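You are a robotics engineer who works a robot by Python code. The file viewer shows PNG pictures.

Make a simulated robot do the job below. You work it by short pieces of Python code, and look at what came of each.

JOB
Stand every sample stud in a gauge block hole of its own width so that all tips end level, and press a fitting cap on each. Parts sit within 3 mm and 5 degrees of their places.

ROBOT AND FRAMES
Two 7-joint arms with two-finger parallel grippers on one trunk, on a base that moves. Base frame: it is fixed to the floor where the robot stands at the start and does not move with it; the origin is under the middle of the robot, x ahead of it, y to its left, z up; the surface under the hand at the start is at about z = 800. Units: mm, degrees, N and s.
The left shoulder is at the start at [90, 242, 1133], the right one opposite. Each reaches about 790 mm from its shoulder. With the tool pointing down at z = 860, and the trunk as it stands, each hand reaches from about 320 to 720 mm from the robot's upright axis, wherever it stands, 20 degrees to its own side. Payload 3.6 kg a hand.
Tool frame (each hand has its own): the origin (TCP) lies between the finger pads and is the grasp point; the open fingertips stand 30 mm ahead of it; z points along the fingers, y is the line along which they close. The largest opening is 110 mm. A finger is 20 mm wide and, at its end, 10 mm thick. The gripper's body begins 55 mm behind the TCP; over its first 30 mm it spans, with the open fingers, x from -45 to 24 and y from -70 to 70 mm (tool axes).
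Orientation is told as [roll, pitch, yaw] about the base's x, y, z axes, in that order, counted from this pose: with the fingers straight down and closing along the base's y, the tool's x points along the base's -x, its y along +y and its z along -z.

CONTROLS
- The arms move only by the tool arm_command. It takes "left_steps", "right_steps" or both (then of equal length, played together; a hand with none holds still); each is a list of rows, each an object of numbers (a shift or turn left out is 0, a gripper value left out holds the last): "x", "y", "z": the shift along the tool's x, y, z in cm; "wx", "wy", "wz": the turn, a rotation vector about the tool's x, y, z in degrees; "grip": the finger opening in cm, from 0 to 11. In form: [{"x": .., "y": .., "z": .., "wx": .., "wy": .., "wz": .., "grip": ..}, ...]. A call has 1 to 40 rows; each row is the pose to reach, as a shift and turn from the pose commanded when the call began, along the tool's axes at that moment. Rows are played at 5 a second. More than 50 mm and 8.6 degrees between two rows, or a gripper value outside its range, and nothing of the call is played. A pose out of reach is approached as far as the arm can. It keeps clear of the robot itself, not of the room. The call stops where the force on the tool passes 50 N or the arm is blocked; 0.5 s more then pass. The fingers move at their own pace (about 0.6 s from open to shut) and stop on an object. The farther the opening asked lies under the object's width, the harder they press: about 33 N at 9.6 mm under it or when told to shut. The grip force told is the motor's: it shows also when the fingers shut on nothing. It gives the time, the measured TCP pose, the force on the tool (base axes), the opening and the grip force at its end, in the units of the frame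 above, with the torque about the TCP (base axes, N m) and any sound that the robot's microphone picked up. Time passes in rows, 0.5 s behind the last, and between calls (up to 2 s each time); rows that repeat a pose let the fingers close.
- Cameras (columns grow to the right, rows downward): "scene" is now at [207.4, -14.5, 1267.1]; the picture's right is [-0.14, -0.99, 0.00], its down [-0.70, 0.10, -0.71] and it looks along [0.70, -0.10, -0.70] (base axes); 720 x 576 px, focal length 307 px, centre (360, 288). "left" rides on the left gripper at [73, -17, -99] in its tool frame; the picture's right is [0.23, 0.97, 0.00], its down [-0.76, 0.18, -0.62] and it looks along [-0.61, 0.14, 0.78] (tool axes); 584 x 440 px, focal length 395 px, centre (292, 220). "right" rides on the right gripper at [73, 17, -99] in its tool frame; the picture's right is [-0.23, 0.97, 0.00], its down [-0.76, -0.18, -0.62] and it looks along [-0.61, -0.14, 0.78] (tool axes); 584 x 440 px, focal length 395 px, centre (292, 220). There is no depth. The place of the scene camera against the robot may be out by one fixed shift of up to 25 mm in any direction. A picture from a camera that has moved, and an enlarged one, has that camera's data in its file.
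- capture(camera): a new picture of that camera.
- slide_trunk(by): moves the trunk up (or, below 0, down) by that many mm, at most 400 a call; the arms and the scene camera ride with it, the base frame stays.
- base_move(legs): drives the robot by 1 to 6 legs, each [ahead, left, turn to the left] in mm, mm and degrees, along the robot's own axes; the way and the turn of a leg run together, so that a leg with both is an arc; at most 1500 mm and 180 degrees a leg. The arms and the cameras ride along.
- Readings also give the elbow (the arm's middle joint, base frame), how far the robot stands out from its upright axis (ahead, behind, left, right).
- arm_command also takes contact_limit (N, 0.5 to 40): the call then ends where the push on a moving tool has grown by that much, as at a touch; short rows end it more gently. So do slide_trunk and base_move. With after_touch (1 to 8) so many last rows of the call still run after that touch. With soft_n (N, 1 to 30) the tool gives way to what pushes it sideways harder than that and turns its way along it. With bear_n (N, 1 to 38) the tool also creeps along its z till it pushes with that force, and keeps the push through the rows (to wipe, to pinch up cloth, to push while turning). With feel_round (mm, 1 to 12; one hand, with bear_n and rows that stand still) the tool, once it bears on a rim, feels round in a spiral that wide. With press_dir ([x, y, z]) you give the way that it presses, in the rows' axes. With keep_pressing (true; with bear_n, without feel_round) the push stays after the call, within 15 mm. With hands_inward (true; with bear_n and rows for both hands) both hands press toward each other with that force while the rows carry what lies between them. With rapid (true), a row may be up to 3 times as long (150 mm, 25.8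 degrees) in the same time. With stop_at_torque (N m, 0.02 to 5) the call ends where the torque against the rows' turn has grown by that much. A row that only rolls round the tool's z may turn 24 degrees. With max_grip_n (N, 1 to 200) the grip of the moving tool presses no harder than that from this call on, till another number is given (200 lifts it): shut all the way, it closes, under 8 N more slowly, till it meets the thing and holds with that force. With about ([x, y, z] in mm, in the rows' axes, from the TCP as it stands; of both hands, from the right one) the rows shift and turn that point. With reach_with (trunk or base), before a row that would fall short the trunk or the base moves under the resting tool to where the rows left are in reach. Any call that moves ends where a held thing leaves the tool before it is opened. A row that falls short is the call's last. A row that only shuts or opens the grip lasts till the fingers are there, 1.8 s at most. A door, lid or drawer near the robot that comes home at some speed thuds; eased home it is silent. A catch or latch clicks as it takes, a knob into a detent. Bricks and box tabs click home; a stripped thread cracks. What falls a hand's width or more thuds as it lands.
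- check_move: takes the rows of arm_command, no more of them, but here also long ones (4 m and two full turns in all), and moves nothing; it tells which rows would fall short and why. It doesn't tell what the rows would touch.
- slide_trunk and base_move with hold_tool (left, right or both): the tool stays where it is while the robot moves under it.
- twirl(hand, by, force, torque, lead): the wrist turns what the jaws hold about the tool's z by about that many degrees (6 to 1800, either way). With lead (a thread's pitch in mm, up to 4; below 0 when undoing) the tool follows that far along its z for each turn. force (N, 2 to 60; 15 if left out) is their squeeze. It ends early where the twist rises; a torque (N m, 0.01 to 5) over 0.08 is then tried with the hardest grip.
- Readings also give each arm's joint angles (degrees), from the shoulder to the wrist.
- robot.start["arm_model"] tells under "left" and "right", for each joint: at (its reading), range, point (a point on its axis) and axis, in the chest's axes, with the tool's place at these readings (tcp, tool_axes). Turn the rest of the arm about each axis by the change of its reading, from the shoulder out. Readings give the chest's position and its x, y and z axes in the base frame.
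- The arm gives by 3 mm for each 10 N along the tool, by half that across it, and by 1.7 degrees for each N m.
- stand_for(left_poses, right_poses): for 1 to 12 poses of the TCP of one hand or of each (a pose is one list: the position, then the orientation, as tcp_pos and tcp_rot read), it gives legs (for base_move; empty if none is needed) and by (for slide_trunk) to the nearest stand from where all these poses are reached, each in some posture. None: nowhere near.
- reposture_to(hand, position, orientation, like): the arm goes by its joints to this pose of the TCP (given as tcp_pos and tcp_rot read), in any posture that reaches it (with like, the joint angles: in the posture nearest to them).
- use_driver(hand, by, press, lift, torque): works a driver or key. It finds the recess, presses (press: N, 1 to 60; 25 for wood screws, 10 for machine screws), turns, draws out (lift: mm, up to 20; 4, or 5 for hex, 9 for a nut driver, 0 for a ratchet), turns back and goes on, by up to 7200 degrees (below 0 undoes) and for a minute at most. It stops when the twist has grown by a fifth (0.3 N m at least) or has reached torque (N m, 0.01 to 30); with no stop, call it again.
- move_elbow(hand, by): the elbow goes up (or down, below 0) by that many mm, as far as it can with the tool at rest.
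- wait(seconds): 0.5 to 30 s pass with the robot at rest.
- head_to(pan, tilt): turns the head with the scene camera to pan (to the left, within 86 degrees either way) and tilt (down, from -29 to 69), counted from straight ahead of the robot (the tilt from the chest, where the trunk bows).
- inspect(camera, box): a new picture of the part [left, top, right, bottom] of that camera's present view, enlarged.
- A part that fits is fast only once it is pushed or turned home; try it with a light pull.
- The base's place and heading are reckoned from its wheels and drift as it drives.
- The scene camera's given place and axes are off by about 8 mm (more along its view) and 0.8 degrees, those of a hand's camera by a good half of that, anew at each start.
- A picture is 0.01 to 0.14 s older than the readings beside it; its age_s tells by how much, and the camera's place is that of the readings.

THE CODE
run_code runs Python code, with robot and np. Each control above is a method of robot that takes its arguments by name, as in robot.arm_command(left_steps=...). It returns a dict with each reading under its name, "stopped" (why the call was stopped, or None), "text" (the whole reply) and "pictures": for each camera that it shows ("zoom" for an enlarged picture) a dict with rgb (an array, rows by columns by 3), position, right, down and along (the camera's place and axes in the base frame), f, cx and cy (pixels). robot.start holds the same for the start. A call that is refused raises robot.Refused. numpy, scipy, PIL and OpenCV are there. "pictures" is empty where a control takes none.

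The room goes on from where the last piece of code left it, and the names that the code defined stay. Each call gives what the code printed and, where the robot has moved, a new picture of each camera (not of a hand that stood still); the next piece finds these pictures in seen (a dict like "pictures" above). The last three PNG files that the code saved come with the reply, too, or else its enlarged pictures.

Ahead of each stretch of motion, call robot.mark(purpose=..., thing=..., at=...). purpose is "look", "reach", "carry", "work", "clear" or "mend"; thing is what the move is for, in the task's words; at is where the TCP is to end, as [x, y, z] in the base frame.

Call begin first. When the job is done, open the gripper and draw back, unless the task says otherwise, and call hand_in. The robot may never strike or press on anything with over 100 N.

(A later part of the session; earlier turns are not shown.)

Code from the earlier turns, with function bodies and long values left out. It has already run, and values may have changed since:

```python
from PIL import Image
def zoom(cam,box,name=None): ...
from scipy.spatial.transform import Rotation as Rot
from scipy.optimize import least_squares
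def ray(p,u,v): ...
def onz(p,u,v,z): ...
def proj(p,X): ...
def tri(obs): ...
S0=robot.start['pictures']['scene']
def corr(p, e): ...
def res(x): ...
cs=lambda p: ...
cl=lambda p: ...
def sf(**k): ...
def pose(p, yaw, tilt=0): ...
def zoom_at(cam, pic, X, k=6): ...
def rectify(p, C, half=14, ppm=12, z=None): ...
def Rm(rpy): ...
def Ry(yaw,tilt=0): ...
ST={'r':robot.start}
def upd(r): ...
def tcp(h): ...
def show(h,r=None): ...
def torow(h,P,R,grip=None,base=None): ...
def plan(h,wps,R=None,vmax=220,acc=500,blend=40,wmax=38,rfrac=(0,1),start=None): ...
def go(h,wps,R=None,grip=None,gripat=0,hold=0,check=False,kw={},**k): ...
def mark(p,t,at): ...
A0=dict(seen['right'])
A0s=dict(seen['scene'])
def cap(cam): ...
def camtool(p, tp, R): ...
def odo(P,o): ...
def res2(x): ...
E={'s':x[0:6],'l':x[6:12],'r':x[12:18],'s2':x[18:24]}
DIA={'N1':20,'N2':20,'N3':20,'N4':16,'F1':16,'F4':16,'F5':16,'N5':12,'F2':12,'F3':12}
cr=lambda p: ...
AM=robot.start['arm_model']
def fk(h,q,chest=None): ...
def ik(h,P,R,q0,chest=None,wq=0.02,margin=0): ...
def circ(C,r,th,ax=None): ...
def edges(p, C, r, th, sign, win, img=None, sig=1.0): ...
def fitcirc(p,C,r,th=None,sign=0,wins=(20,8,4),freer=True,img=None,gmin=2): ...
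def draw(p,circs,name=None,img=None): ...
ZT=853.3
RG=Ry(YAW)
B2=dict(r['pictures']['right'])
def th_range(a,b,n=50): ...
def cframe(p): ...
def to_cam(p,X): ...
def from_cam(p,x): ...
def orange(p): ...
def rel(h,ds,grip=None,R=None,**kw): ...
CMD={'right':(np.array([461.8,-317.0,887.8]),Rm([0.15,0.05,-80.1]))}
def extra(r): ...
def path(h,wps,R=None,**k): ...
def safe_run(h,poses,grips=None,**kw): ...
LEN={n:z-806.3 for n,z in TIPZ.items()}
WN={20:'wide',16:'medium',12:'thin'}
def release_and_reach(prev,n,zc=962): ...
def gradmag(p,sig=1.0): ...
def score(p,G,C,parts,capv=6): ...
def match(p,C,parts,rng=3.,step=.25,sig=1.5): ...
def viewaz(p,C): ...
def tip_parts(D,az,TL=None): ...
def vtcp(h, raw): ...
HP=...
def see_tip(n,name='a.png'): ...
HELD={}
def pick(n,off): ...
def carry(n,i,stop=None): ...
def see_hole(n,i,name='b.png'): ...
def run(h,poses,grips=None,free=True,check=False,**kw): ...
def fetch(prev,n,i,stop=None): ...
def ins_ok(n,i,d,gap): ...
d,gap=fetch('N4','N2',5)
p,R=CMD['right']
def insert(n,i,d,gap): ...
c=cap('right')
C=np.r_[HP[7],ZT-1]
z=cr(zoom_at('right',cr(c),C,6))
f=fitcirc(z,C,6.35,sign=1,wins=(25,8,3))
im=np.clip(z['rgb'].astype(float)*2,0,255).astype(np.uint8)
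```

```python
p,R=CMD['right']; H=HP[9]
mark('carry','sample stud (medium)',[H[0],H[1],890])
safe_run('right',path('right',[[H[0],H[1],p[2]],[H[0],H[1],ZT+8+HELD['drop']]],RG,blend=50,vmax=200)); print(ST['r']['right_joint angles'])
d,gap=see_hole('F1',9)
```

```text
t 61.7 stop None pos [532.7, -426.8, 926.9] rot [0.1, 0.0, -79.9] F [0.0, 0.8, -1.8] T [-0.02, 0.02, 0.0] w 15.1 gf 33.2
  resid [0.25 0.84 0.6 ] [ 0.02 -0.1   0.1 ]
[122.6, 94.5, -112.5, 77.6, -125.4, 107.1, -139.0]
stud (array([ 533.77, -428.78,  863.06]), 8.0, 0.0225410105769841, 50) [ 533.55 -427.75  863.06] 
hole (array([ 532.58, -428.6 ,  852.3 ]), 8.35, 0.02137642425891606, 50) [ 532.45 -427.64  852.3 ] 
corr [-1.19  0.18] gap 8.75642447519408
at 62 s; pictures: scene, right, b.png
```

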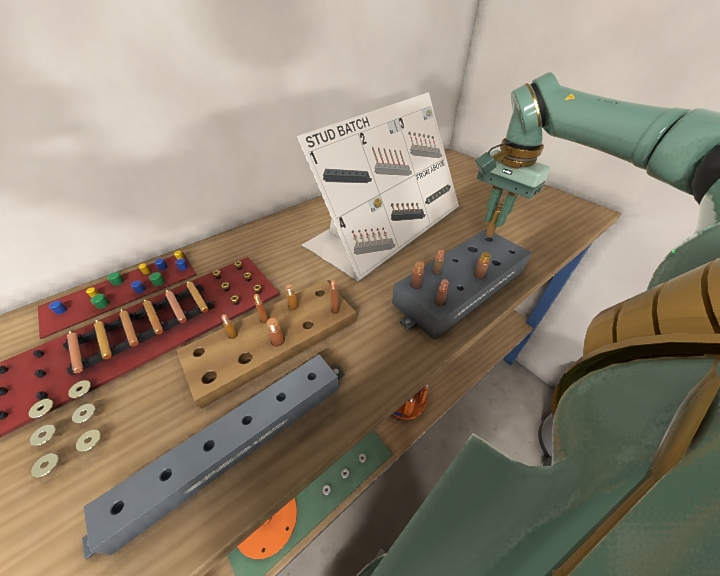

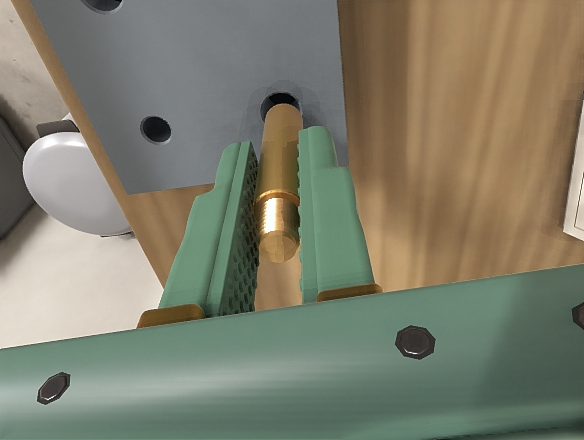

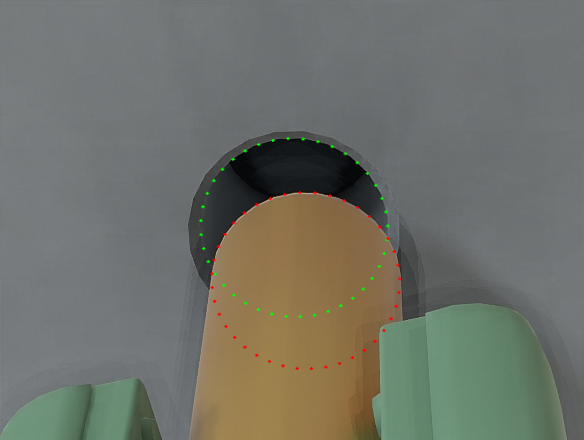

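```python
ins_ok('F1',9,d,gap)
d,gap=fetch('F1','N5',4)
```

```text
t 63.9 stop None pos [531.4, -427.6, 889.6] rot [0.2, 0.0, -80.1] F [-0.9, -2.3, 7.1] T [-0.12, 0.08, 0.04] w 15.1 gf 33.3
  resid [-0.02 -0.67  2.44] [ 0.03 -0.18 -0.12]
went down 37.299999999999955 expected 36.75642447519415
t 65.3 stop None pos [531.6, -428.0, 889.1] rot [0.2, 0.1, -79.9] F [0.2, -0.2, -0.6] T [-0.05, 0.02, 0.02] w 32.4 gf 0.1
  resid [ 0.18 -1.07  1.94] [ 0.13 -0.16  0.08]
t 68.2 stop None pos [556.7, -47.0, 945.5] rot [0.4, -0.2, -80.0] F [0.4, -0.8, 0.4] T [-0.04, -0.02, 0.0] w 28.1 gf 0.1
  resid [ 0.12 -0.45  0.9 ] [-0.13 -0.43  0.  ]
[112.2, 61.4, -103.3, 113.4, -118.7, 102.0, -68.6]
tip [558.11 -47.42 902.6 ] score 0.55 prior [556.58 -46.55 902.6 ] offset [  0.3   -0.27 -42.41]
t 69.9 stop None pos [556.7, -48.1, 887.4] rot [0.4, -0.1, -80.0] F [0.4, 0.1, 1.2] T [-0.01, 0.02, 0.02] w 11.2 gf 32.4
  resid [-0.2  -1.19  0.03] [-0.03 -0.41  0.  ]
end below tcp 81.46704986279178 81.83409972558343
t 73.4 stop None pos [475.0, -432.9, 942.6] rot [0.1, 0.0, -79.9] F [0.6, 0.5, -1.2] T [0.02, 0.02, -0.01] w 11.1 gf 32.6
  resid [ 0.24  0.77 -0.17] [ 0.02 -0.1   0.1 ]
[118.7, 105.5, -102.3, 88.8, -133.2, 115.7, -143.2]
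stud (array([ 474.41, -431.92,  861.86]), 6.0, 0.02112021917047624, 50) [ 474.83 -433.3   861.86] 
hole (array([ 474.67, -433.81,  852.3 ]), 6.35, 0.014916838403350674, 47) [ 474.76 -433.67  852.3 ] 
corr [ 0.26 -1.89] gap 7.5629892730477195
at 73 s; pictures: scene, right, a.png, b.png
```

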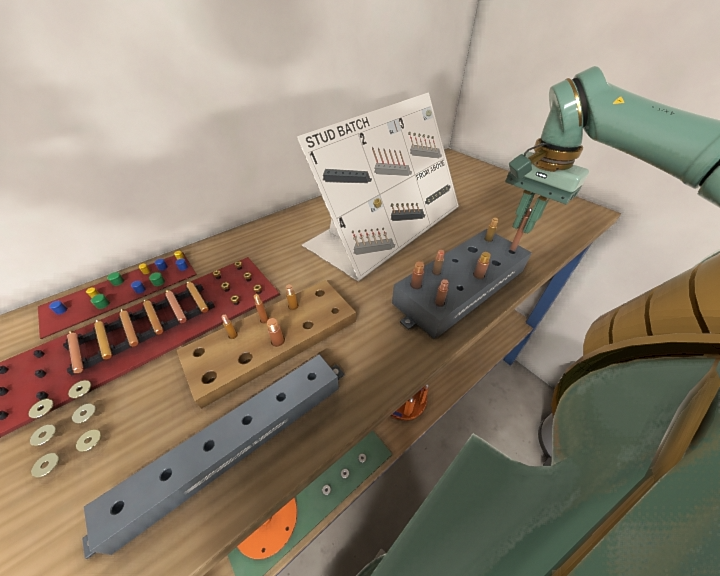

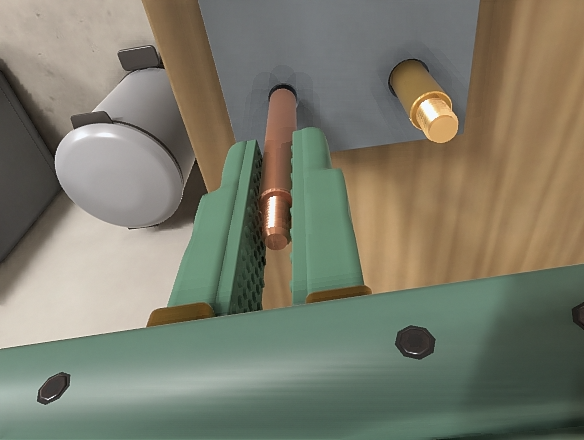

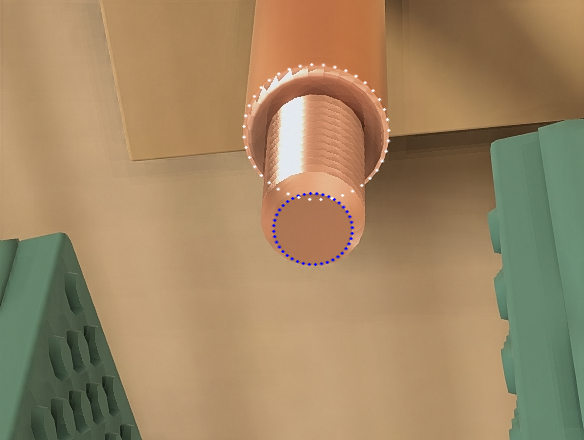

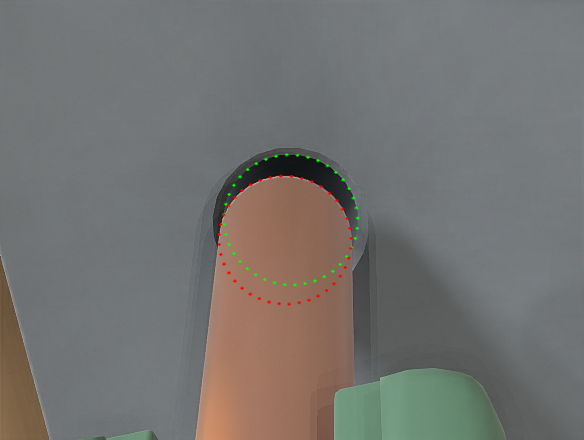

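```python
ins_ok('N5',4,d,gap)
d,gap=fetch('N5','F3',7)
```

```text
t 76.2 stop None pos [474.7, -434.9, 890.2] rot [0.0, 0.1, -79.9] F [-2.1, -0.3, 4.0] T [-0.07, 0.12, 0.02] w 11.1 gf 33.1
  resid [-0.47  0.17  1.53] [0.09 0.04 0.08]
went down 52.39999999999998 expected 51.56298927304779
t 77.5 stop None pos [474.6, -433.1, 888.7] rot [0.0, 0.1, -79.9] F [-0.2, -0.3, 0.1] T [-0.01, 0.04, -0.03] w 28.1 gf 0.0
  resid [-0.57  1.97  0.03] [0.09 0.04 0.08]
t 81.1 stop None pos [607.7, 71.7, 932.9] rot [-0.1, 0.0, -79.9] F [1.0, 0.1, 0.1] T [-0.01, -0.01, 0.0] w 28.1 gf 0.1
  resid [ 0.85 -0.71  0.3 ] [-0.02  0.1   0.1 ]
[106.4, 38.2, -98.9, 94.3, -117.8, 101.4, -64.1]
tip [607.97  72.12 890.6 ] score 0.46 prior [606.85  72.41 890.6 ] offset [  0.5   1.3 -40.8]
t 82.8 stop None pos [606.8, 73.8, 877.0] rot [-0.1, 0.0, -79.9] F [-0.6, 0.1, -0.3] T [0.0, 0.01, -0.01] w 11.0 gf 33.2
  resid [-0.72  0.24  0.14] [-0.02  0.1   0.1 ]
end below tcp 70.75534012912976 70.81068025825937
t 86.2 stop None pos [519.0, -313.3, 931.1] rot [0.2, 0.1, -80.0] F [0.0, -0.2, -0.9] T [0.01, 0.0, 0.0] w 11.0 gf 33.4
  resid [-1.39 -1.03 -0.96] [ 0.13 -0.18 -0.  ]
[119.2, 96.7, -108.1, 103.0, -127.4, 109.5, -116.9]
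stud (array([ 520.66, -316.62,  860.77]), 6.0, 0.02169058456411399, 50) [ 520.56 -314.94  860.77] 
hole (array([ 521.19, -313.75,  852.3 ]), 6.35, 0.013640621051810076, 50) [ 520.39 -312.27  852.3 ] 
corr [0.54 2.87] gap 6.467921271694763
at 86 s; pictures: scene, right, a.png, b.png
```

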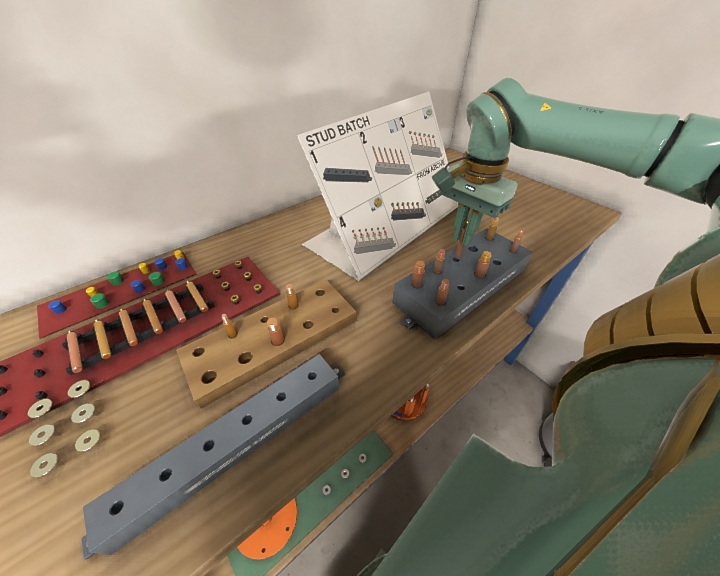

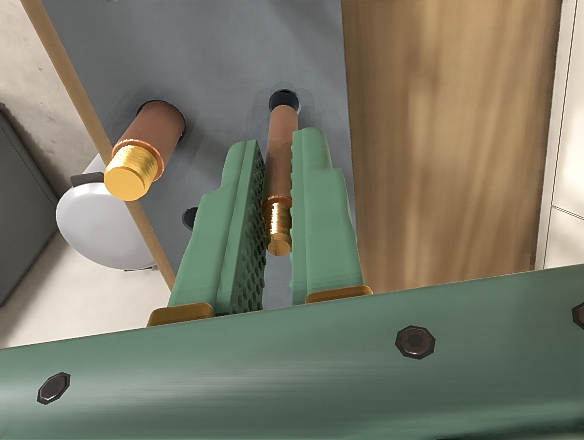

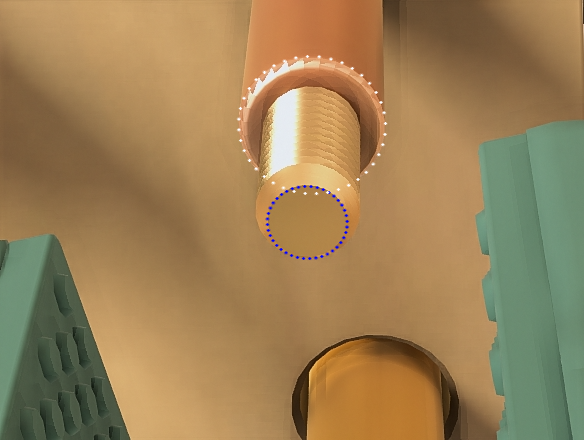

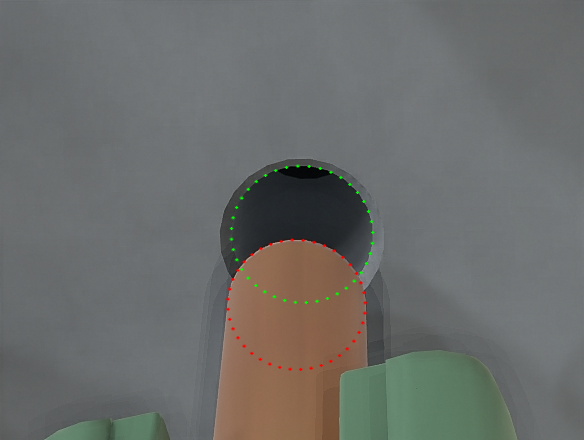

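```python
ins_ok('F3',7,d,gap)
d,gap=fetch('F3','N3',8)
```

```text
t 88.6 stop None pos [521.4, -310.0, 891.1] rot [0.0, 0.1, -80.0] F [-1.4, -0.7, 0.8] T [-0.05, 0.06, 0.0] w 11.0 gf 33.3
  resid [1.37 0.06 0.2 ] [0.07 0.05 0.  ]
went down 40.0 expected 38.467921271694834
t 89.2 stop None pos [520.9, -310.0, 890.6] rot [0.0, 0.1, -79.9] F [-0.6, -0.1, 0.0] T [0.01, -0.03, 0.01] w 28.2 gf 0.0
  resid [ 0.87  0.06 -0.3 ] [0.07 0.05 0.1 ]
t 92.2 stop None pos [549.7, 70.6, 922.2] rot [0.2, -0.1, -80.0] F [-1.0, -0.3, 0.6] T [-0.01, -0.01, 0.01] w 36.1 gf 0.0
  resid [-0.76  1.12  1.6 ] [-0.06 -0.21  0.  ]
[107.1, 42.4, -101.4, 109.0, -118.4, 97.9, -52.0]
tip [551.08  68.86 878.6 ] score 0.47 prior [550.46  69.48 878.6 ] offset [  1.6   -0.34 -42.21]
t 93.9 stop None pos [550.5, 69.9, 863.4] rot [0.0, 0.1, -80.0] F [-0.9, 0.1, 1.8] T [-0.04, 0.01, -0.05] w 19.1 gf 32.4
  resid [-1.41  0.54 -0.31] [0.1  0.02 0.  ]
end below tcp 57.084494781520334 57.06898956304053
t 97.4 stop None pos [526.5, -369.4, 917.9] rot [0.1, 0.1, -80.0] F [-0.6, -0.4, -2.0] T [-0.01, -0.02, -0.02] w 19.1 gf 32.8
  resid [ 0.08  0.55 -0.48] [ 0.12 -0.08 -0.  ]
[126.6, 96.7, -116.9, 91.2, -127.0, 107.1, -127.1]
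stud (array([ 527.16, -371.15,  861.68]), 10.0, 0.0204009433588066, 50) [ 527.08 -370.55  861.68] 
hole (array([ 526.2 , -370.87,  852.3 ]), 10.35, 0.02138601543450047, 50) [ 526.42 -369.95  852.3 ] 
corr [-0.96  0.29] gap 7.3761819342613535
at 97 s; pictures: scene, right, a.png, b.png
```

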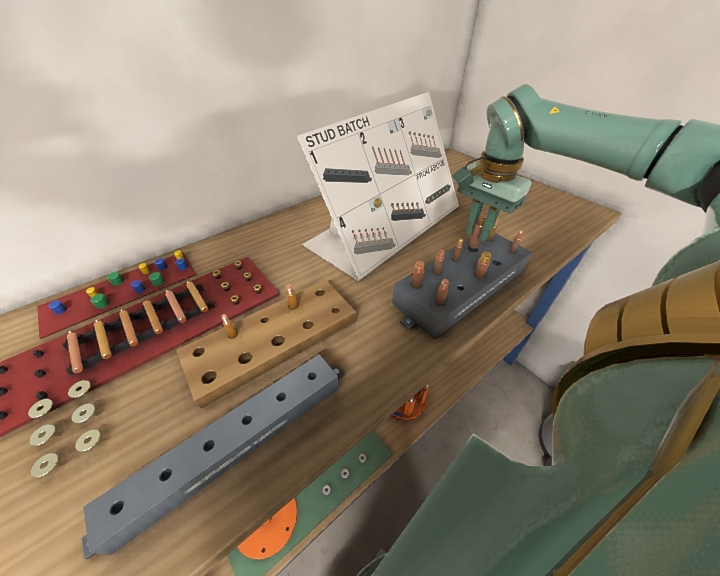

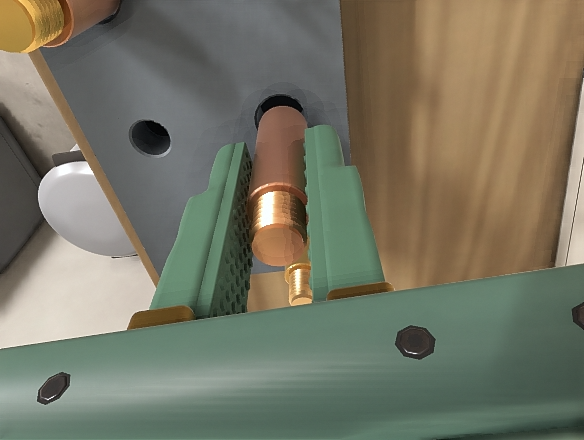

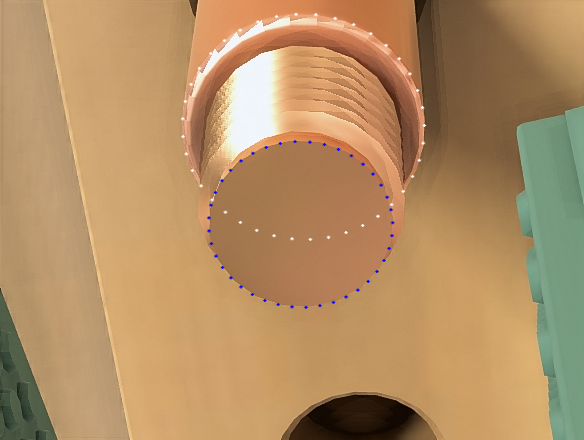

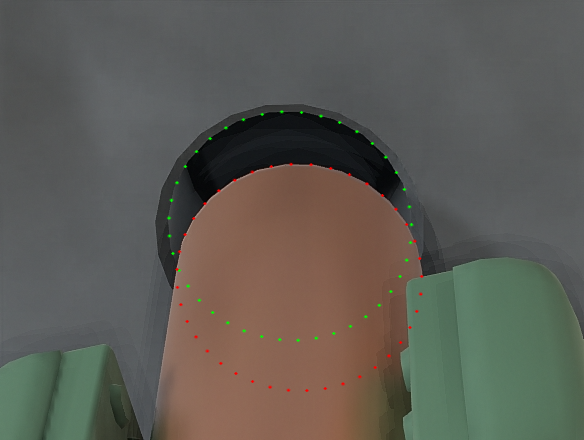

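```python
ins_ok('N3',8,d,gap)
d,gap=fetch('N3','F4',3)
```

```text
t 99.2 stop None pos [525.9, -368.3, 889.5] rot [0.0, 0.0, -80.0] F [0.0, -1.2, 1.0] T [-0.05, -0.05, -0.02] w 19.1 gf 33.3
  resid [0.39 1.01 1.09] [-0.02  0.02  0.  ]
went down 28.399999999999977 expected 27.376181934261425
t 100.0 stop None pos [524.9, -370.0, 889.4] rot [0.0, 0.0, -80.0] F [-0.3, -0.2, -1.2] T [-0.06, -0.04, -0.01] w 36.0 gf 0.1
  resid [-0.61 -0.69  0.99] [-0.02  0.02  0.  ]
t 103.3 stop None pos [613.6, 16.3, 920.6] rot [0.1, 0.0, -80.0] F [-0.3, -1.1, -0.5] T [0.02, 0.0, -0.03] w 32.1 gf 0.0
  resid [4.06 1.95 0.  ] [ 0.02 -0.1   0.  ]
[107.6, 46.0, -103.2, 96.4, -116.2, 97.1, -68.0]
tip [610.33  12.41 878.6 ] score 0.45 prior [609.54  14.35 878.6 ] offset [ -3.03  -1.84 -42.64]
t 104.9 stop None pos [607.9, 12.8, 865.4] rot [0.1, 0.0, -80.1] F [0.6, 0.7, -0.1] T [-0.01, -0.03, 0.01] w 15.1 gf 33.2
  resid [ 0.58 -0.09  2.44] [ 0.02 -0.1  -0.1 ]
end below tcp 58.36840263928525 57.63680527857048
t 108.4 stop None pos [468.0, -377.7, 918.4] rot [0.0, 0.1, -80.0] F [-0.1, 0.2, -0.7] T [0.0, -0.01, 0.01] w 15.1 gf 33.7
  resid [-0.73 -1.71 -1.27] [0.1  0.02 0.  ]
[127.7, 108.7, -112.5, 101.7, -136.0, 115.7, -132.3]
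stud (array([ 468.25, -375.91,  861.02]), 8.0, 0.030195425000190568, 50) [ 468.48 -377.37  861.02] 
hole (array([ 468.99, -376.41,  852.3 ]), 8.35, 0.021489798687012396, 49) [ 468.73 -375.99  852.3 ] 
corr [ 0.74 -0.51] gap 6.721385371769429
at 108 s; pictures: scene, right, a.png, b.png
```

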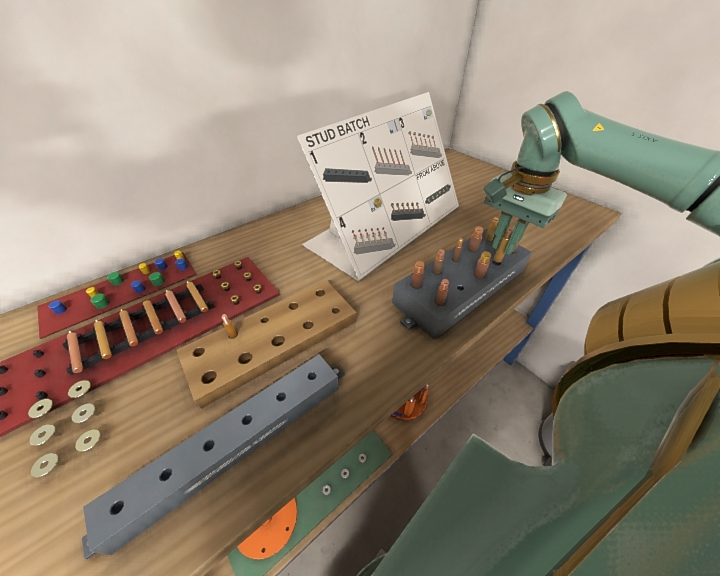

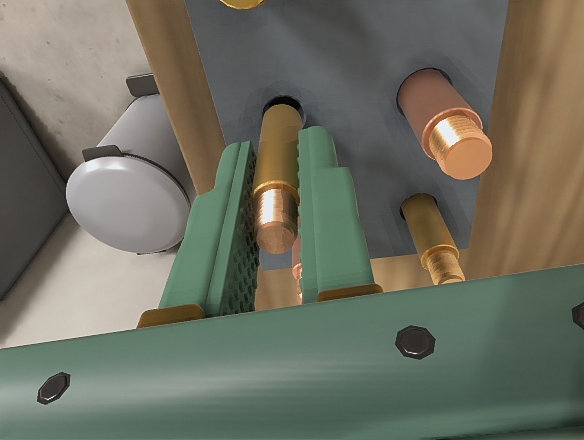

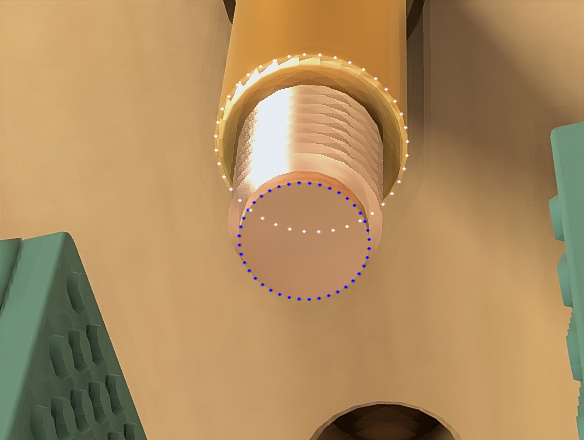

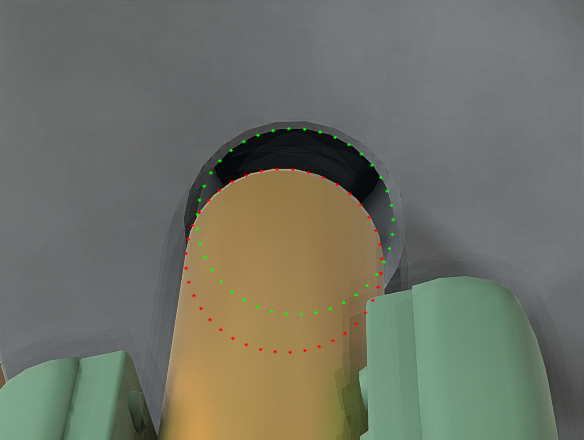

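```python
ins_ok('F4',3,d,gap)
d,gap=fetch('F4','F2',1)
```

```text
t 110.3 stop None pos [469.4, -375.7, 890.1] rot [-0.1, 0.1, -80.1] F [-1.3, 0.2, 0.0] T [0.0, 0.08, 0.01] w 15.1 gf 33.0
  resid [ 0.4   1.89 -0.09] [ 0.06  0.11 -0.1 ]
went down 28.299999999999955 expected 26.7213853717695
t 110.9 stop None pos [469.7, -375.2, 890.2] rot [-0.1, 0.1, -80.1] F [0.6, 0.2, -0.3] T [-0.01, -0.01, -0.01] w 32.4 gf 0.0
  resid [0.7  2.39 0.01] [ 0.06  0.11 -0.1 ]
t 114.6 stop None pos [605.1, 130.7, 918.4] rot [-0.1, 0.0, -80.0] F [0.2, 1.1, 0.4] T [0.01, 0.0, 0.02] w 28.3 gf 0.1
  resid [ 0.54  0.25 -2.2 ] [-0.02  0.1   0.  ]
[107.7, 27.6, -104.0, 87.7, -112.3, 95.0, -58.1]
tip [604.19 128.18 878.6 ] score 0.58 prior [604.56 130.45 878.6 ] offset [ -2.19  -1.48 -40.43]
t 116.4 stop None pos [602.0, 129.2, 864.8] rot [-0.1, 0.0, -80.1] F [0.8, -0.9, -0.7] T [0.02, 0.01, -0.04] w 11.2 gf 32.9
  resid [-0.47  0.18  0.07] [-0.02  0.1  -0.1 ]
end below tcp 58.29921254012788 58.09842508025588
t 119.8 stop None pos [455.2, -260.0, 919.5] rot [-0.1, 0.0, -80.1] F [0.7, 0.8, -0.5] T [0.04, 0.0, -0.01] w 11.2 gf 33.6
  resid [-1.47  0.61 -0.1 ] [-0.02  0.1  -0.1 ]
[130.8, 106.2, -118.6, 122.7, -135.3, 115.9, -108.5]
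stud (array([ 455.66, -262.33,  862.16]), 6.0, 0.020576092124316325, 50) [ 455.75 -262.62  862.16] 
hole (array([ 456.28, -262.45,  852.3 ]), 6.35, 0.02023775309533349, 50) [ 456.67 -260.61  852.3 ] 
corr [ 0.61 -0.12] gap 7.862249216509781
at 120 s; pictures: scene, right, a.png, b.png
```

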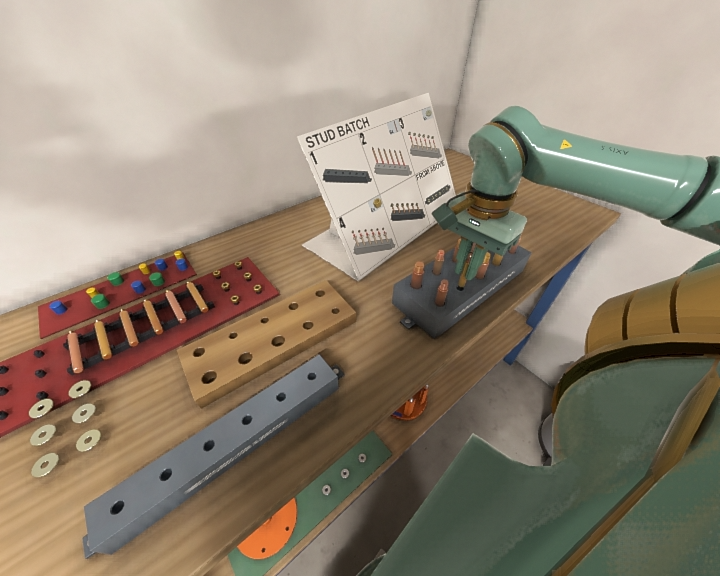

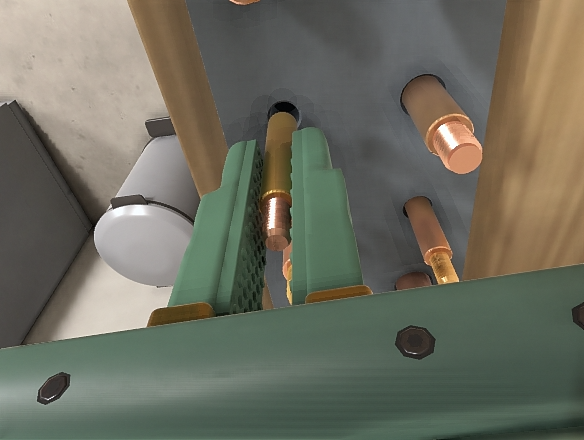

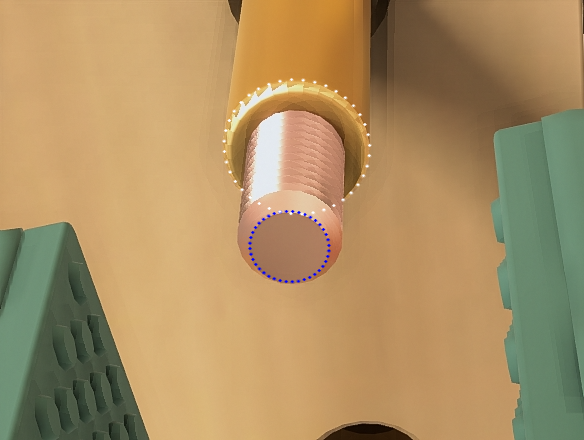

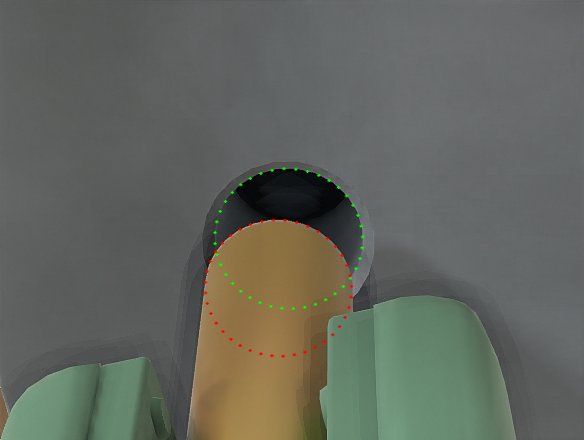

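```python
ins_ok('F2',1,d,gap)
zcs=zoom('scene',[35,235,205,345],'a.png')
zcl=zoom('left',[70,240,190,330],'b.png')
Image.fromarray(A0['rgb']).crop((325,240,525,310)).resize((1200,420),Image.BICUBIC).save('c.png')
print(ST['r']['text'])
```

```text
t 121.7 stop None pos [456.4, -259.9, 891.5] rot [-0.1, -0.2, -80.1] F [1.5, -2.5, 2.3] T [-0.08, -0.03, 0.03] w 11.2 gf 32.9
  resid [0.06 0.44 2.28] [-0.21  0.04 -0.08]
went down 28.0 expected 27.862249216509852
t: 121.7
left_tcp_pos: [407.5, 419.8, 1128.2]
left_tcp_rot: [0.0, 0.0, 11.8]
left_ft_force: [-0.1, -0.1, -0.5]
left_ft_torque: [0.0, 0.03, -0.02]
left_gripper_width: 110.0
left_gripper_force: 0.0
left_joint angles: [135.3, 45.6, -96.0, 113.6, 160.3, -120.4, 109.8]
left_elbow: [231.1, 639.2, 1262.7]
right_tcp_pos: [456.4, -259.9, 891.5]
right_tcp_rot: [-0.1, -0.2, -80.1]
right_ft_force: [1.5, -2.5, 2.3]
right_ft_torque: [-0.08, -0.03, 0.03]
right_gripper_width: 11.2
right_gripper_force: 32.9
right_joint angles: [129.7, 106.0, -123.6, 121.9, -134.4, 108.2, -104.6]
right_elbow: [191.0, -377.5, 1089.7]
right joints allow a turn about the tool's z of: [300.0, -70.0]
trunk travel left (down, up): [-251.0, 513.0]
robot x, y, heading: [41.4, 146.9, 11.7]
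stands out: [471.0, 317.0, 509.0, 613.0]
chest position: [108.0, 163.4, 1139.3]
chest axes: [[0.9605, 0.1999, -0.1938], [-0.2037, 0.979, 0.0001], [0.1898, 0.0393, 0.981]]
head pan, tilt: [-45.0, 44.9]
at 122 s; pictures: scene, right, a.png, b.png, c.png
```

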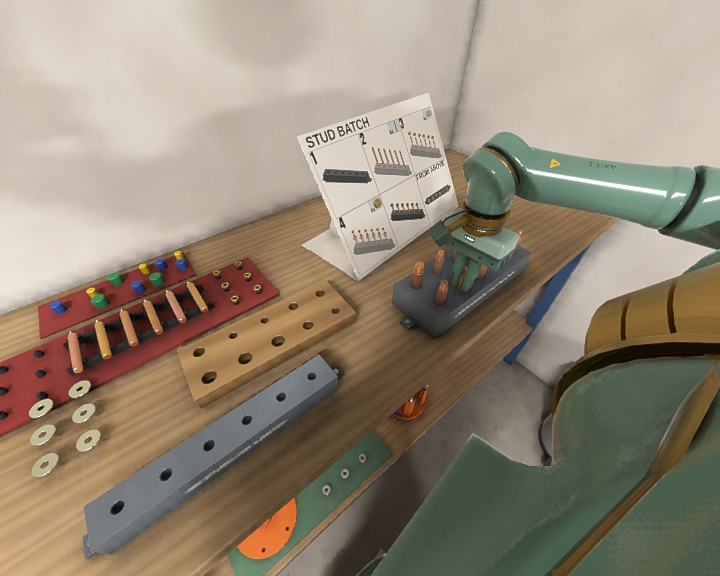

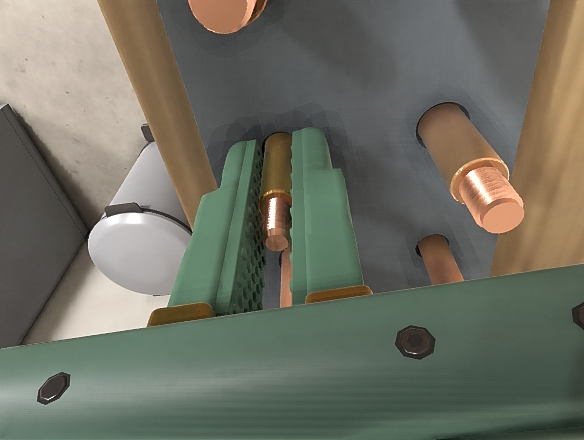

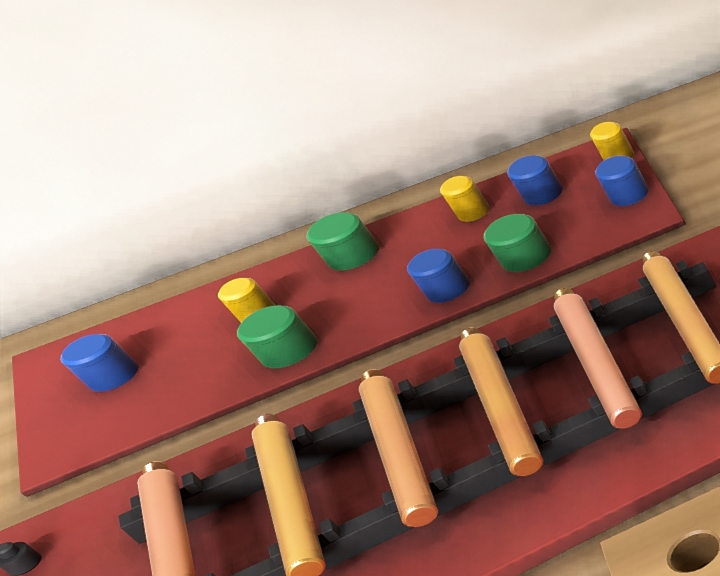

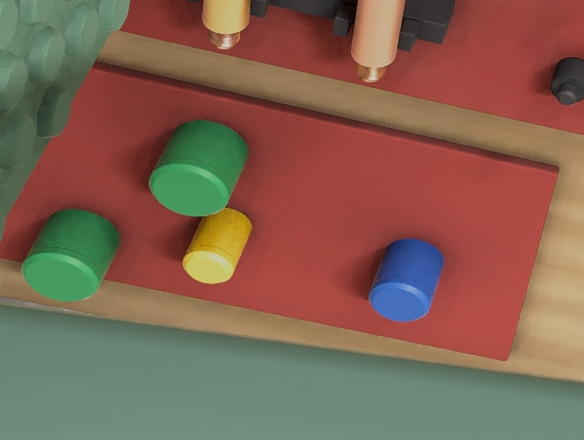

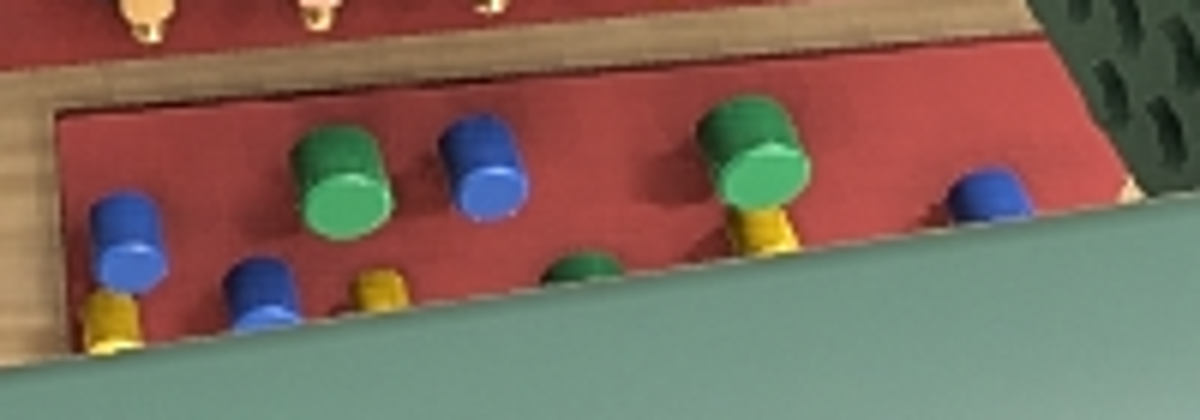

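```python
cs2=lambda p:corr(p,E['s2']); cl=lambda p:corr(p,E['l'])
so={'B0':(86,349),'G1':(269,322),'Y1':(238,287),'G2':(334,226),'B1':(430,261),'G3':(510,227),'Y2':(456,184),'B2':(530,166),'B3':(616,165),'Y3':(607,130)}
lo={'G1':(189,192),'Y1':(207,266),'G2':(60,279),'B0':(400,303)}
ro={'G1':(764,180),'B1':(490,193),'G3':(346,207),'B3':(132,266)}
CP={}
for k in so:
    o=[(cs2(zcs),*so[k])]
    if k in lo:o.append((cl(zcl),*lo[k]))
    if k in ro:o.append((cr(A0),325+ro[k][0]/6,240+ro[k][1]/6))
    if len(o)>1: print(k,tri(o))
for k in so: 
    CP[k]=onz(cs2(zcs),*so[k],823); print(k,CP[k], onz(cl(zcl),*lo[k],823) if k in lo else '', onz(cr(A0),325+ro[k][0]/6,240+ro[k][1]/6,823) if k in ro else '')
print('back edge',onz(cs2(zcs),0,338,800),onz(cs2(zcs),720,73,800),onz(cl(zcl),100,310,800),onz(cl(zcl),560,378,800))
print('mat',[onz(cs2(zcs),*u,804) for u in [(13,356),(22,492),(682,220),(629,127)]])
zw=zoom('right',[0,0,584,440]) if False else None
Image.fromarray(A0['rgb']).crop((80,280,340,360)).resize((1300,400),Image.BICUBIC).save('c.png')
zx=zoom('scene',[400,130,640,320],'a.png')
```

```text
B0 (array([863.23, 393.92, 823.93]), [np.float64(1.6), np.float64(1.6)])
G1 (array([840.02, 325.17, 823.27]), [np.float64(0.9), np.float64(2.0), np.float64(1.7)])
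Y1 (array([871.58, 335.29, 823.55]), [np.float64(1.9), np.float64(1.9)])
G2 (array([897.22, 294.44, 822.82]), [np.float64(1.5), np.float64(1.5)])
B1 (array([845.23, 257.81, 823.53]), [np.float64(0.5), np.float64(0.5)])
G3 (array([847.74, 221.29, 825.44]), [np.float64(0.5), np.float64(0.5)])
B3 (array([866.92, 167.86, 827.19]), [np.float64(0.9), np.float64(0.9)])
B0 [867.32 395.   823.  ] [861.92 394.17 823.  ] 
G1 [841.28 324.68 823.  ] [837.14 325.33 823.  ] [842.43 326.82 823.  ]
Y1 [875.86 336.01 823.  ] [869.13 335.73 823.  ] 
G2 [899.72 294.65 823.  ] [894.4  294.98 823.  ] 
B1 [845.57 257.52 823.  ]  [846.09 258.49 823.  ]
G3 [850.8  221.31 823.  ]  [850.66 222.59 823.  ]
Y2 [901.73 239.61 823.  ]  
B2 [896.4  205.33 823.  ]  
B3 [872.57 167.49 823.  ]  [872.03 169.44 823.  ]
Y3 [906.26 165.66 823.  ]  
back edge [932.67 444.34 800.  ] [962.99 100.84 800.  ] [937.3  303.82 800.  ] [908.98 454.1  800.  ]
mat [array([908.86, 435.52, 804.  ]), array([810.17, 426.69, 804.  ]), array([834.76, 149.66, 804.  ]), array([932.06, 156.71, 804.  ])]
at 122 s; pictures: c.png, a.png
```

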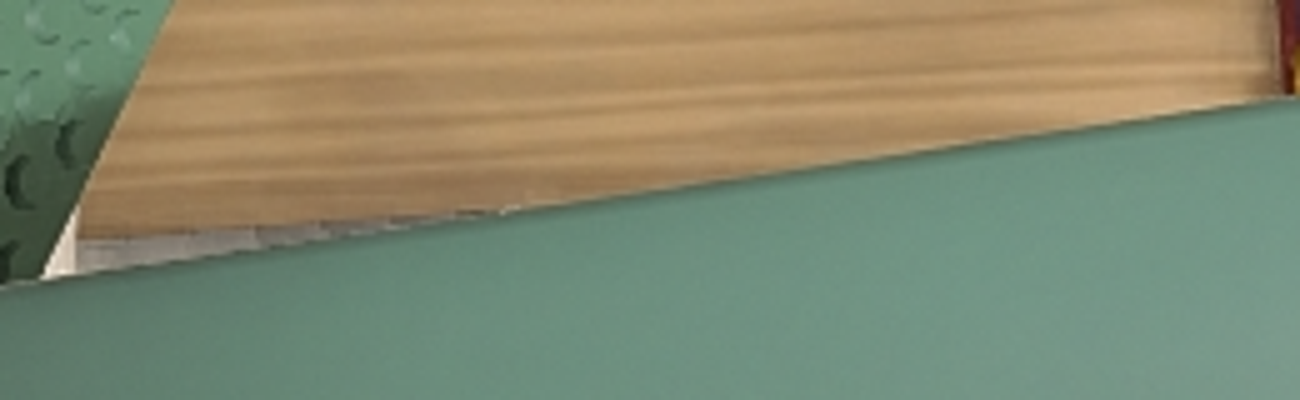

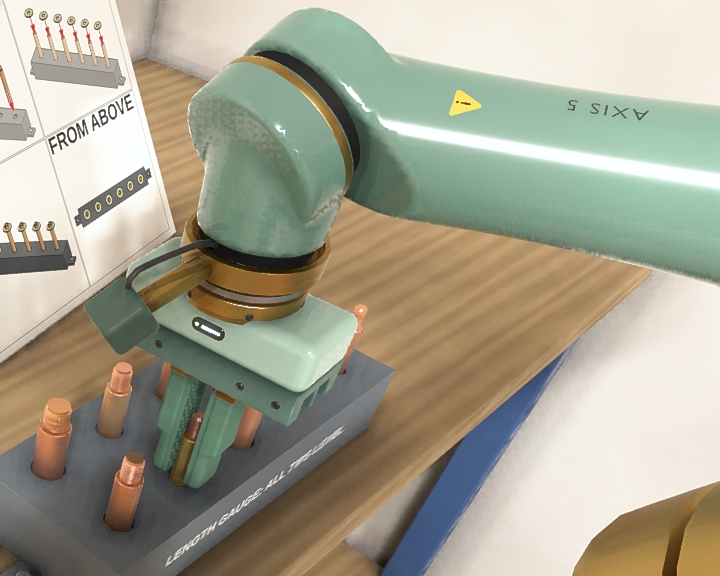

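```python
# wall corner (vertical line) from two stands
a1,d1=ray(corr(S0,E['s']),620,100); a2,d2=ray(cs2(A0s),464,75)
t=np.linalg.solve(np.array([d1[:2],-d2[:2]]).T,(a2-a1)[:2]); print('room corner',a1+d1*t[0])
for uv in [(0,0),(0,78),(85,223),(0,340),(130,0),(160,266)]: print(uv,onz(cr(B2),*uv,0))
print('bin lid',[onz(cr(B2),130,220,z) for z in (300,400)])
def chest_at(bx,by,hd,dz=0):
    bow=np.radians(11.3-0.055*dz); Rz=Rot.from_euler('z',hd,degrees=True).as_matrix()
    return np.array([bx,by,0])+Rz@np.array([72.2-0.38*dz,0,1137+dz]), Rz@Rot.from_euler('y',bow).as_matrix()
rgL=np.array(AM['left']['range'])
def ikm(h,P,R,q0,chest):
    rg=np.array(AM[h]['range']); mid=rg.mean(1); hw=(rg[:,1]-rg[:,0])/2
    q0=np.clip(np.array(q0,float),rg[:,0]+.1,rg[:,1]-.1)
    def f(q):
        p,r,_=fk(h,q,chest); return np.r_[p-P,3*Rot.from_matrix(r@R.T).as_rotvec(degrees=True),0.004*(q-q0),0.5*((q-mid)/hw)**6]
    s=least_squares(f,q0,bounds=(rg[:,0],rg[:,1]),max_nfev=40); return s.x,np.linalg.norm(s.fun[:6])
def trial(bx,by,hd,dz,tilt,q0,verbose=True):
    ch=chest_at(bx,by,hd,dz); q=np.array(q0,float); out=[]
    seq=[('mid',[640,60,1000],-20),('B3',[866,168,838],6),('Y3',[900,166,838],6),('G2',[891,294,838],8),('B0',[857,393,838],20),('B0up',[857,393,900],20),('mid',[640,60,960],-25),('H5',[507,-190,930],-65),('H0',[450,-196,930],-70),('H4',[473,-427,930],-72),('H9',[530,-421,930],-68),('H9up',[530,-421,970],-68)]
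    for n,P,yaw in seq:
        q,e=ikm('left',np.array(P,float),Ry(yaw,tilt),q,ch); out.append((n,q,e))
        if verbose: print('  ',n,q.round(0),round(e,1),'elbow',fk('left',q,ch)[2][3].round(0))
    return out
qL=ST['r']['left_joint angles']
for cand in [(50,70,-57,0,20),(50,70,-57,-100,15)]:
    print(cand); trial(*cand,qL)
print('other family'); trial(50,70,-57,0,20,[135,45,-96,113,60,120,-150]);
```

```text
room corner [1102.98 -895.79 1017.67]
(0, 0) [-218.61 -379.6     0.  ]
(0, 78) [-310.82 -555.27    0.  ]
(85, 223) [ -272.16 -1043.31     0.  ]
(0, 340) [ -899.63 -1677.01     0.  ]
(130, 0) [  83.89 -395.27    0.  ]
(160, 266) [  -71.98 -1256.91     0.  ]
bin lid [array([  54.37, -808.9 ,  300.  ]), array([ 111.27, -732.51,  400.  ])]
(50, 70, -57, 0, 20)
   mid [ 124.  111.  -97.  135.  117. -118.   99.] 0.0 elbow [ 515.  353. 1098.]
   B3 [  97.   94. -109.   74.   98.  -63.   67.] 0.0 elbow [ 567.  293. 1124.]
   Y3 [  89.   88. -103.   61.  105.  -61.   58.] 0.0 elbow [ 584.  261. 1118.]
   G2 [  84.   96. -105.   54.  118.  -54.   37.] 0.0 elbow [ 560.  303. 1128.]
   B0 [  84.  104. -113.   53.  124.  -51.   36.] 0.0 elbow [ 535.  335. 1137.]
   B0up [ 83. 109. -97.  58. 117. -64.  43.] 0.0 elbow [ 517.  353. 1154.]
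   mid [ 84. 113. -77. 136. 101. -86.  84.] 0.0 elbow [ 502.  364. 1168.]
   H5 [ 90.  62. -82. 129.  97. -98.  89.] 0.0 elbow [ 614.  125. 1102.]
   H0 [  91.   55.  -84.  134.   97. -101.   97.] 0.0 elbow [ 612.   88. 1101.]
   H4 [ 92.  19. -80.  74.  96. -94.  68.] 0.0 elbow [ 530.  -87. 1092.]
   H9 [ 92.  22. -79.  69.  96. -93.  63.] 0.0 elbow [ 541.  -74. 1092.]
   H9up [ 96.  22. -78.  69. 100. -98.  65.] 0.0 elbow [ 542.  -76. 1113.]
(50, 70, -57, -100, 15)
   mid [ 101.  111.  -52.  129.  150. -134.  106.] 0.0 elbow [ 528.  329. 1058.]
   B3 [ 93. 103. -82.  79. 110. -87.  67.] 0.0 elbow [ 561.  296. 1046.]
   Y3 [ 93.  96. -81.  67. 110. -88.  61.] 0.0 elbow [ 583.  268. 1037.]
   G2 [ 98. 105. -88.  57. 115. -85.  43.] 0.0 elbow [ 554.  305. 1040.]
   B0 [103. 112. -92.  53. 115. -86.  43.] 0.0 elbow [ 525.  333. 1037.]
   B0up [ 100.  112.  -76.   51.  114. -100.   47.] 0.0 elbow [ 527.  331. 1049.]
   mid [  93.  117.  -56.  133.  135. -112.   86.] 0.0 elbow [ 502.  347. 1078.]
   H5 [ 106.   61.  -71.  131.  129. -120.  102.] 0.0 elbow [ 636.   90. 1038.]
   H0 [ 114.   55.  -79.  136.  129. -114.  106.] 0.0 elbow [ 632.   55. 1064.]
   H4 [ 110.   20.  -79.   79.  116. -111.   79.] 0.0 elbow [ 556. -115. 1054.]
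   H9 [ 110.   24.  -79.   75.  116. -111.   74.] 0.0 elbow [ 569.  -98. 1052.]
   H9up [ 115.   23.  -79.   72.  121. -114.   75.] 0.0 elbow [ 564. -101. 1077.]
other family
   mid [ -12.   67.   38.  144.  164.  156. -172.] 62.0 elbow [ 538.  303. 1028.]
   B3 [  11.   48.   31.   82.  164.  107. -172.] 47.2 elbow [519. 237. 937.]
   Y3 [  21.   50.   27.   70.  164.  101. -172.] 50.3 elbow [540. 211. 949.]
   G2 [   6.   50.   43.   70.  164.   94. -172.] 73.0 elbow [516. 259. 947.]
   B0 [  -4.   49.   58.   67.  164.   94. -172.] 68.7 elbow [496. 290. 951.]
   B0up [ -10.   53.   62.   74.  164.  104. -172.] 76.1 elbow [499. 309. 972.]
   mid [ -15.   61.   33.  144.  164.  146. -172.] 61.3 elbow [ 517.  310. 1000.]
   H5 [  53.   46.  -47.  136.  164.  140. -172.] 49.6 elbow [571.  98. 975.]
   H0 [  58.   42.  -54.  139.  164.  144. -172.] 39.7 elbow [567.  68. 975.]
   H4 [  68.   11.  -52.   86.  164.  117. -172.] 61.8 elbow [479. -83. 980.]
   H9 [  68.   13.  -48.   82.  164.  114. -172.] 66.5 elbow [492. -73. 982.]
   H9up [  72.   14.  -49.   84.  164.  119. -172.] 72.2 elbow [ 500.  -79. 1002.]
at 122 s; pictures: none, as the robot has not moved
```

```python
for tilt in (10,15,20):
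    C=[pose(p,y,tilt) for p,y in [([858,393,838],20),([892,294,838],8),([900,166,838],6),([858,393,900],20)]]
    H=[pose(p,y,tilt) for p,y in [([450,-196,930],-70),([473,-427,930],-72),([530,-421,930],-68),([530,-421,970],-68)]]
    print(tilt); sf(left_poses=C+H)
for cand in [(50,90,-57,0,15),(45,90,-55,0,18),(55,80,-60,0,12)]:
    print(cand); trial(*cand,qL)
```

```text
10
legs: [[0.0, -75.0, 0.0], [0.0, 0.0, -60.0]]
by: -200.0
15
legs: [[0.0, -150.0, 0.0], [0.0, 0.0, -60.0]]
by: -100.0
20
legs: [[0.0, -150.0, 0.0], [0.0, 0.0, -60.0]]
by: -200.0
(50, 90, -57, 0, 15)
   mid [ 122.  104.  -96.  131.  122. -120.  102.] 0.0 elbow [ 537.  352. 1113.]
   B3 [  95.   90. -106.   69.  106.  -68.   64.] 0.0 elbow [ 579.  293. 1122.]
   Y3 [  88.   83. -100.   55.  112.  -68.   55.] 0.0 elbow [ 594.  258. 1113.]
   G2 [  81.   92. -101.   50.  123.  -62.   37.] 0.0 elbow [ 572.  305. 1123.]
   B0 [  83.  101. -110.   49.  129.  -59.   37.] 0.0 elbow [ 546.  342. 1133.]
   B0up [ 85. 106. -96.  54. 120. -73.  45.] 0.0 elbow [ 529.  361. 1148.]
   mid [ 86. 107. -76. 132. 109. -95.  87.] 0.0 elbow [ 527.  362. 1157.]
   H5 [  91.   56.  -81.  122.  104. -102.   89.] 0.0 elbow [ 613.  115. 1102.]
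   H0 [  93.   50.  -84.  126.  104. -104.   95.] 0.0 elbow [ 608.   81. 1103.]
   H4 [ 94.  12. -80.  60. 101. -98.  62.] 0.0 elbow [ 501.  -94. 1099.]
   H9 [ 94.  14. -78.  54. 101. -97.  57.] 0.0 elbow [ 511.  -86. 1100.]
   H9up [  98.   14.  -77.   54.  104. -102.   59.] 0.0 elbow [ 511.  -88. 1120.]
(45, 90, -55, 0, 18)
   mid [ 123.  102.  -98.  131.  117. -116.  101.] 0.0 elbow [ 533.  358. 1117.]
   B3 [  94.   87. -106.   70.  101.  -66.   67.] 0.0 elbow [ 573.  298. 1120.]
   Y3 [ 88.  80. -99.  56. 107. -66.  58.] 0.0 elbow [ 588.  264. 1110.]
   G2 [ 81.  91. -99.  52. 117. -59.  40.] 0.0 elbow [ 563.  316. 1120.]
   B0 [  78.   99. -105.   53.  124.  -55.   41.] 0.0 elbow [ 538.  353. 1135.]
   B0up [ 80. 105. -92.  57. 117. -68.  48.] 0.0 elbow [ 521.  371. 1151.]
   mid [ 84. 104. -74. 132. 105. -93.  88.] 0.0 elbow [ 524.  367. 1156.]
   H5 [  89.   54.  -80.  121.  100. -101.   87.] 0.0 elbow [ 605.  125. 1095.]
   H0 [  91.   49.  -83.  126.  100. -103.   94.] 0.0 elbow [ 600.   93. 1096.]
   H4 [ 93.  10. -79.  60.  97. -94.  61.] 0.0 elbow [ 495.  -85. 1096.]
   H9 [ 93.  12. -77.  53.  97. -93.  55.] 0.0 elbow [ 503.  -77. 1097.]
   H9up [ 97.  12. -76.  53. 101. -98.  57.] 0.0 elbow [ 504.  -79. 1117.]
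(55, 80, -60, 0, 12)
   mid [ 122.  111.  -94.  131.  128. -125.  103.] 0.0 elbow [ 532.  341. 1101.]
   B3 [  97.   95. -109.   68.  110.  -70.   60.] 0.0 elbow [ 581.  279. 1124.]
   Y3 [  88.   87. -103.   53.  118.  -69.   51.] 0.0 elbow [ 599.  242. 1118.]
   G2 [  84.   95. -108.   45.  133.  -65.   31.] 0.0 elbow [ 580.  280. 1124.]
   B0 [  95.  103. -122.   42.  136.  -65.   31.] 0.0 elbow [ 555.  317. 1123.]
   B0up [  94.  108. -101.   47.  123.  -79.   41.] 0.0 elbow [ 538.  337. 1136.]
   mid [ 91. 113. -80. 132. 113. -97.  84.] 0.0 elbow [ 520.  353. 1155.]
   H5 [  94.   62.  -85.  125.  108. -102.   90.] 0.0 elbow [ 622.  104. 1113.]
   H0 [  95.   55.  -87.  130.  108. -103.   97.] 0.0 elbow [ 618.   67. 1114.]
   H4 [  95.   18.  -82.   67.  106. -100.   67.] 0.0 elbow [ 522. -107. 1104.]
   H9 [  95.   21.  -80.   61.  105. -100.   62.] 0.0 elbow [ 533.  -96. 1103.]
   H9up [  98.   21.  -79.   61.  110. -105.   64.] 0.0 elbow [ 534.  -97. 1123.]
at 122 s; pictures: scene
```

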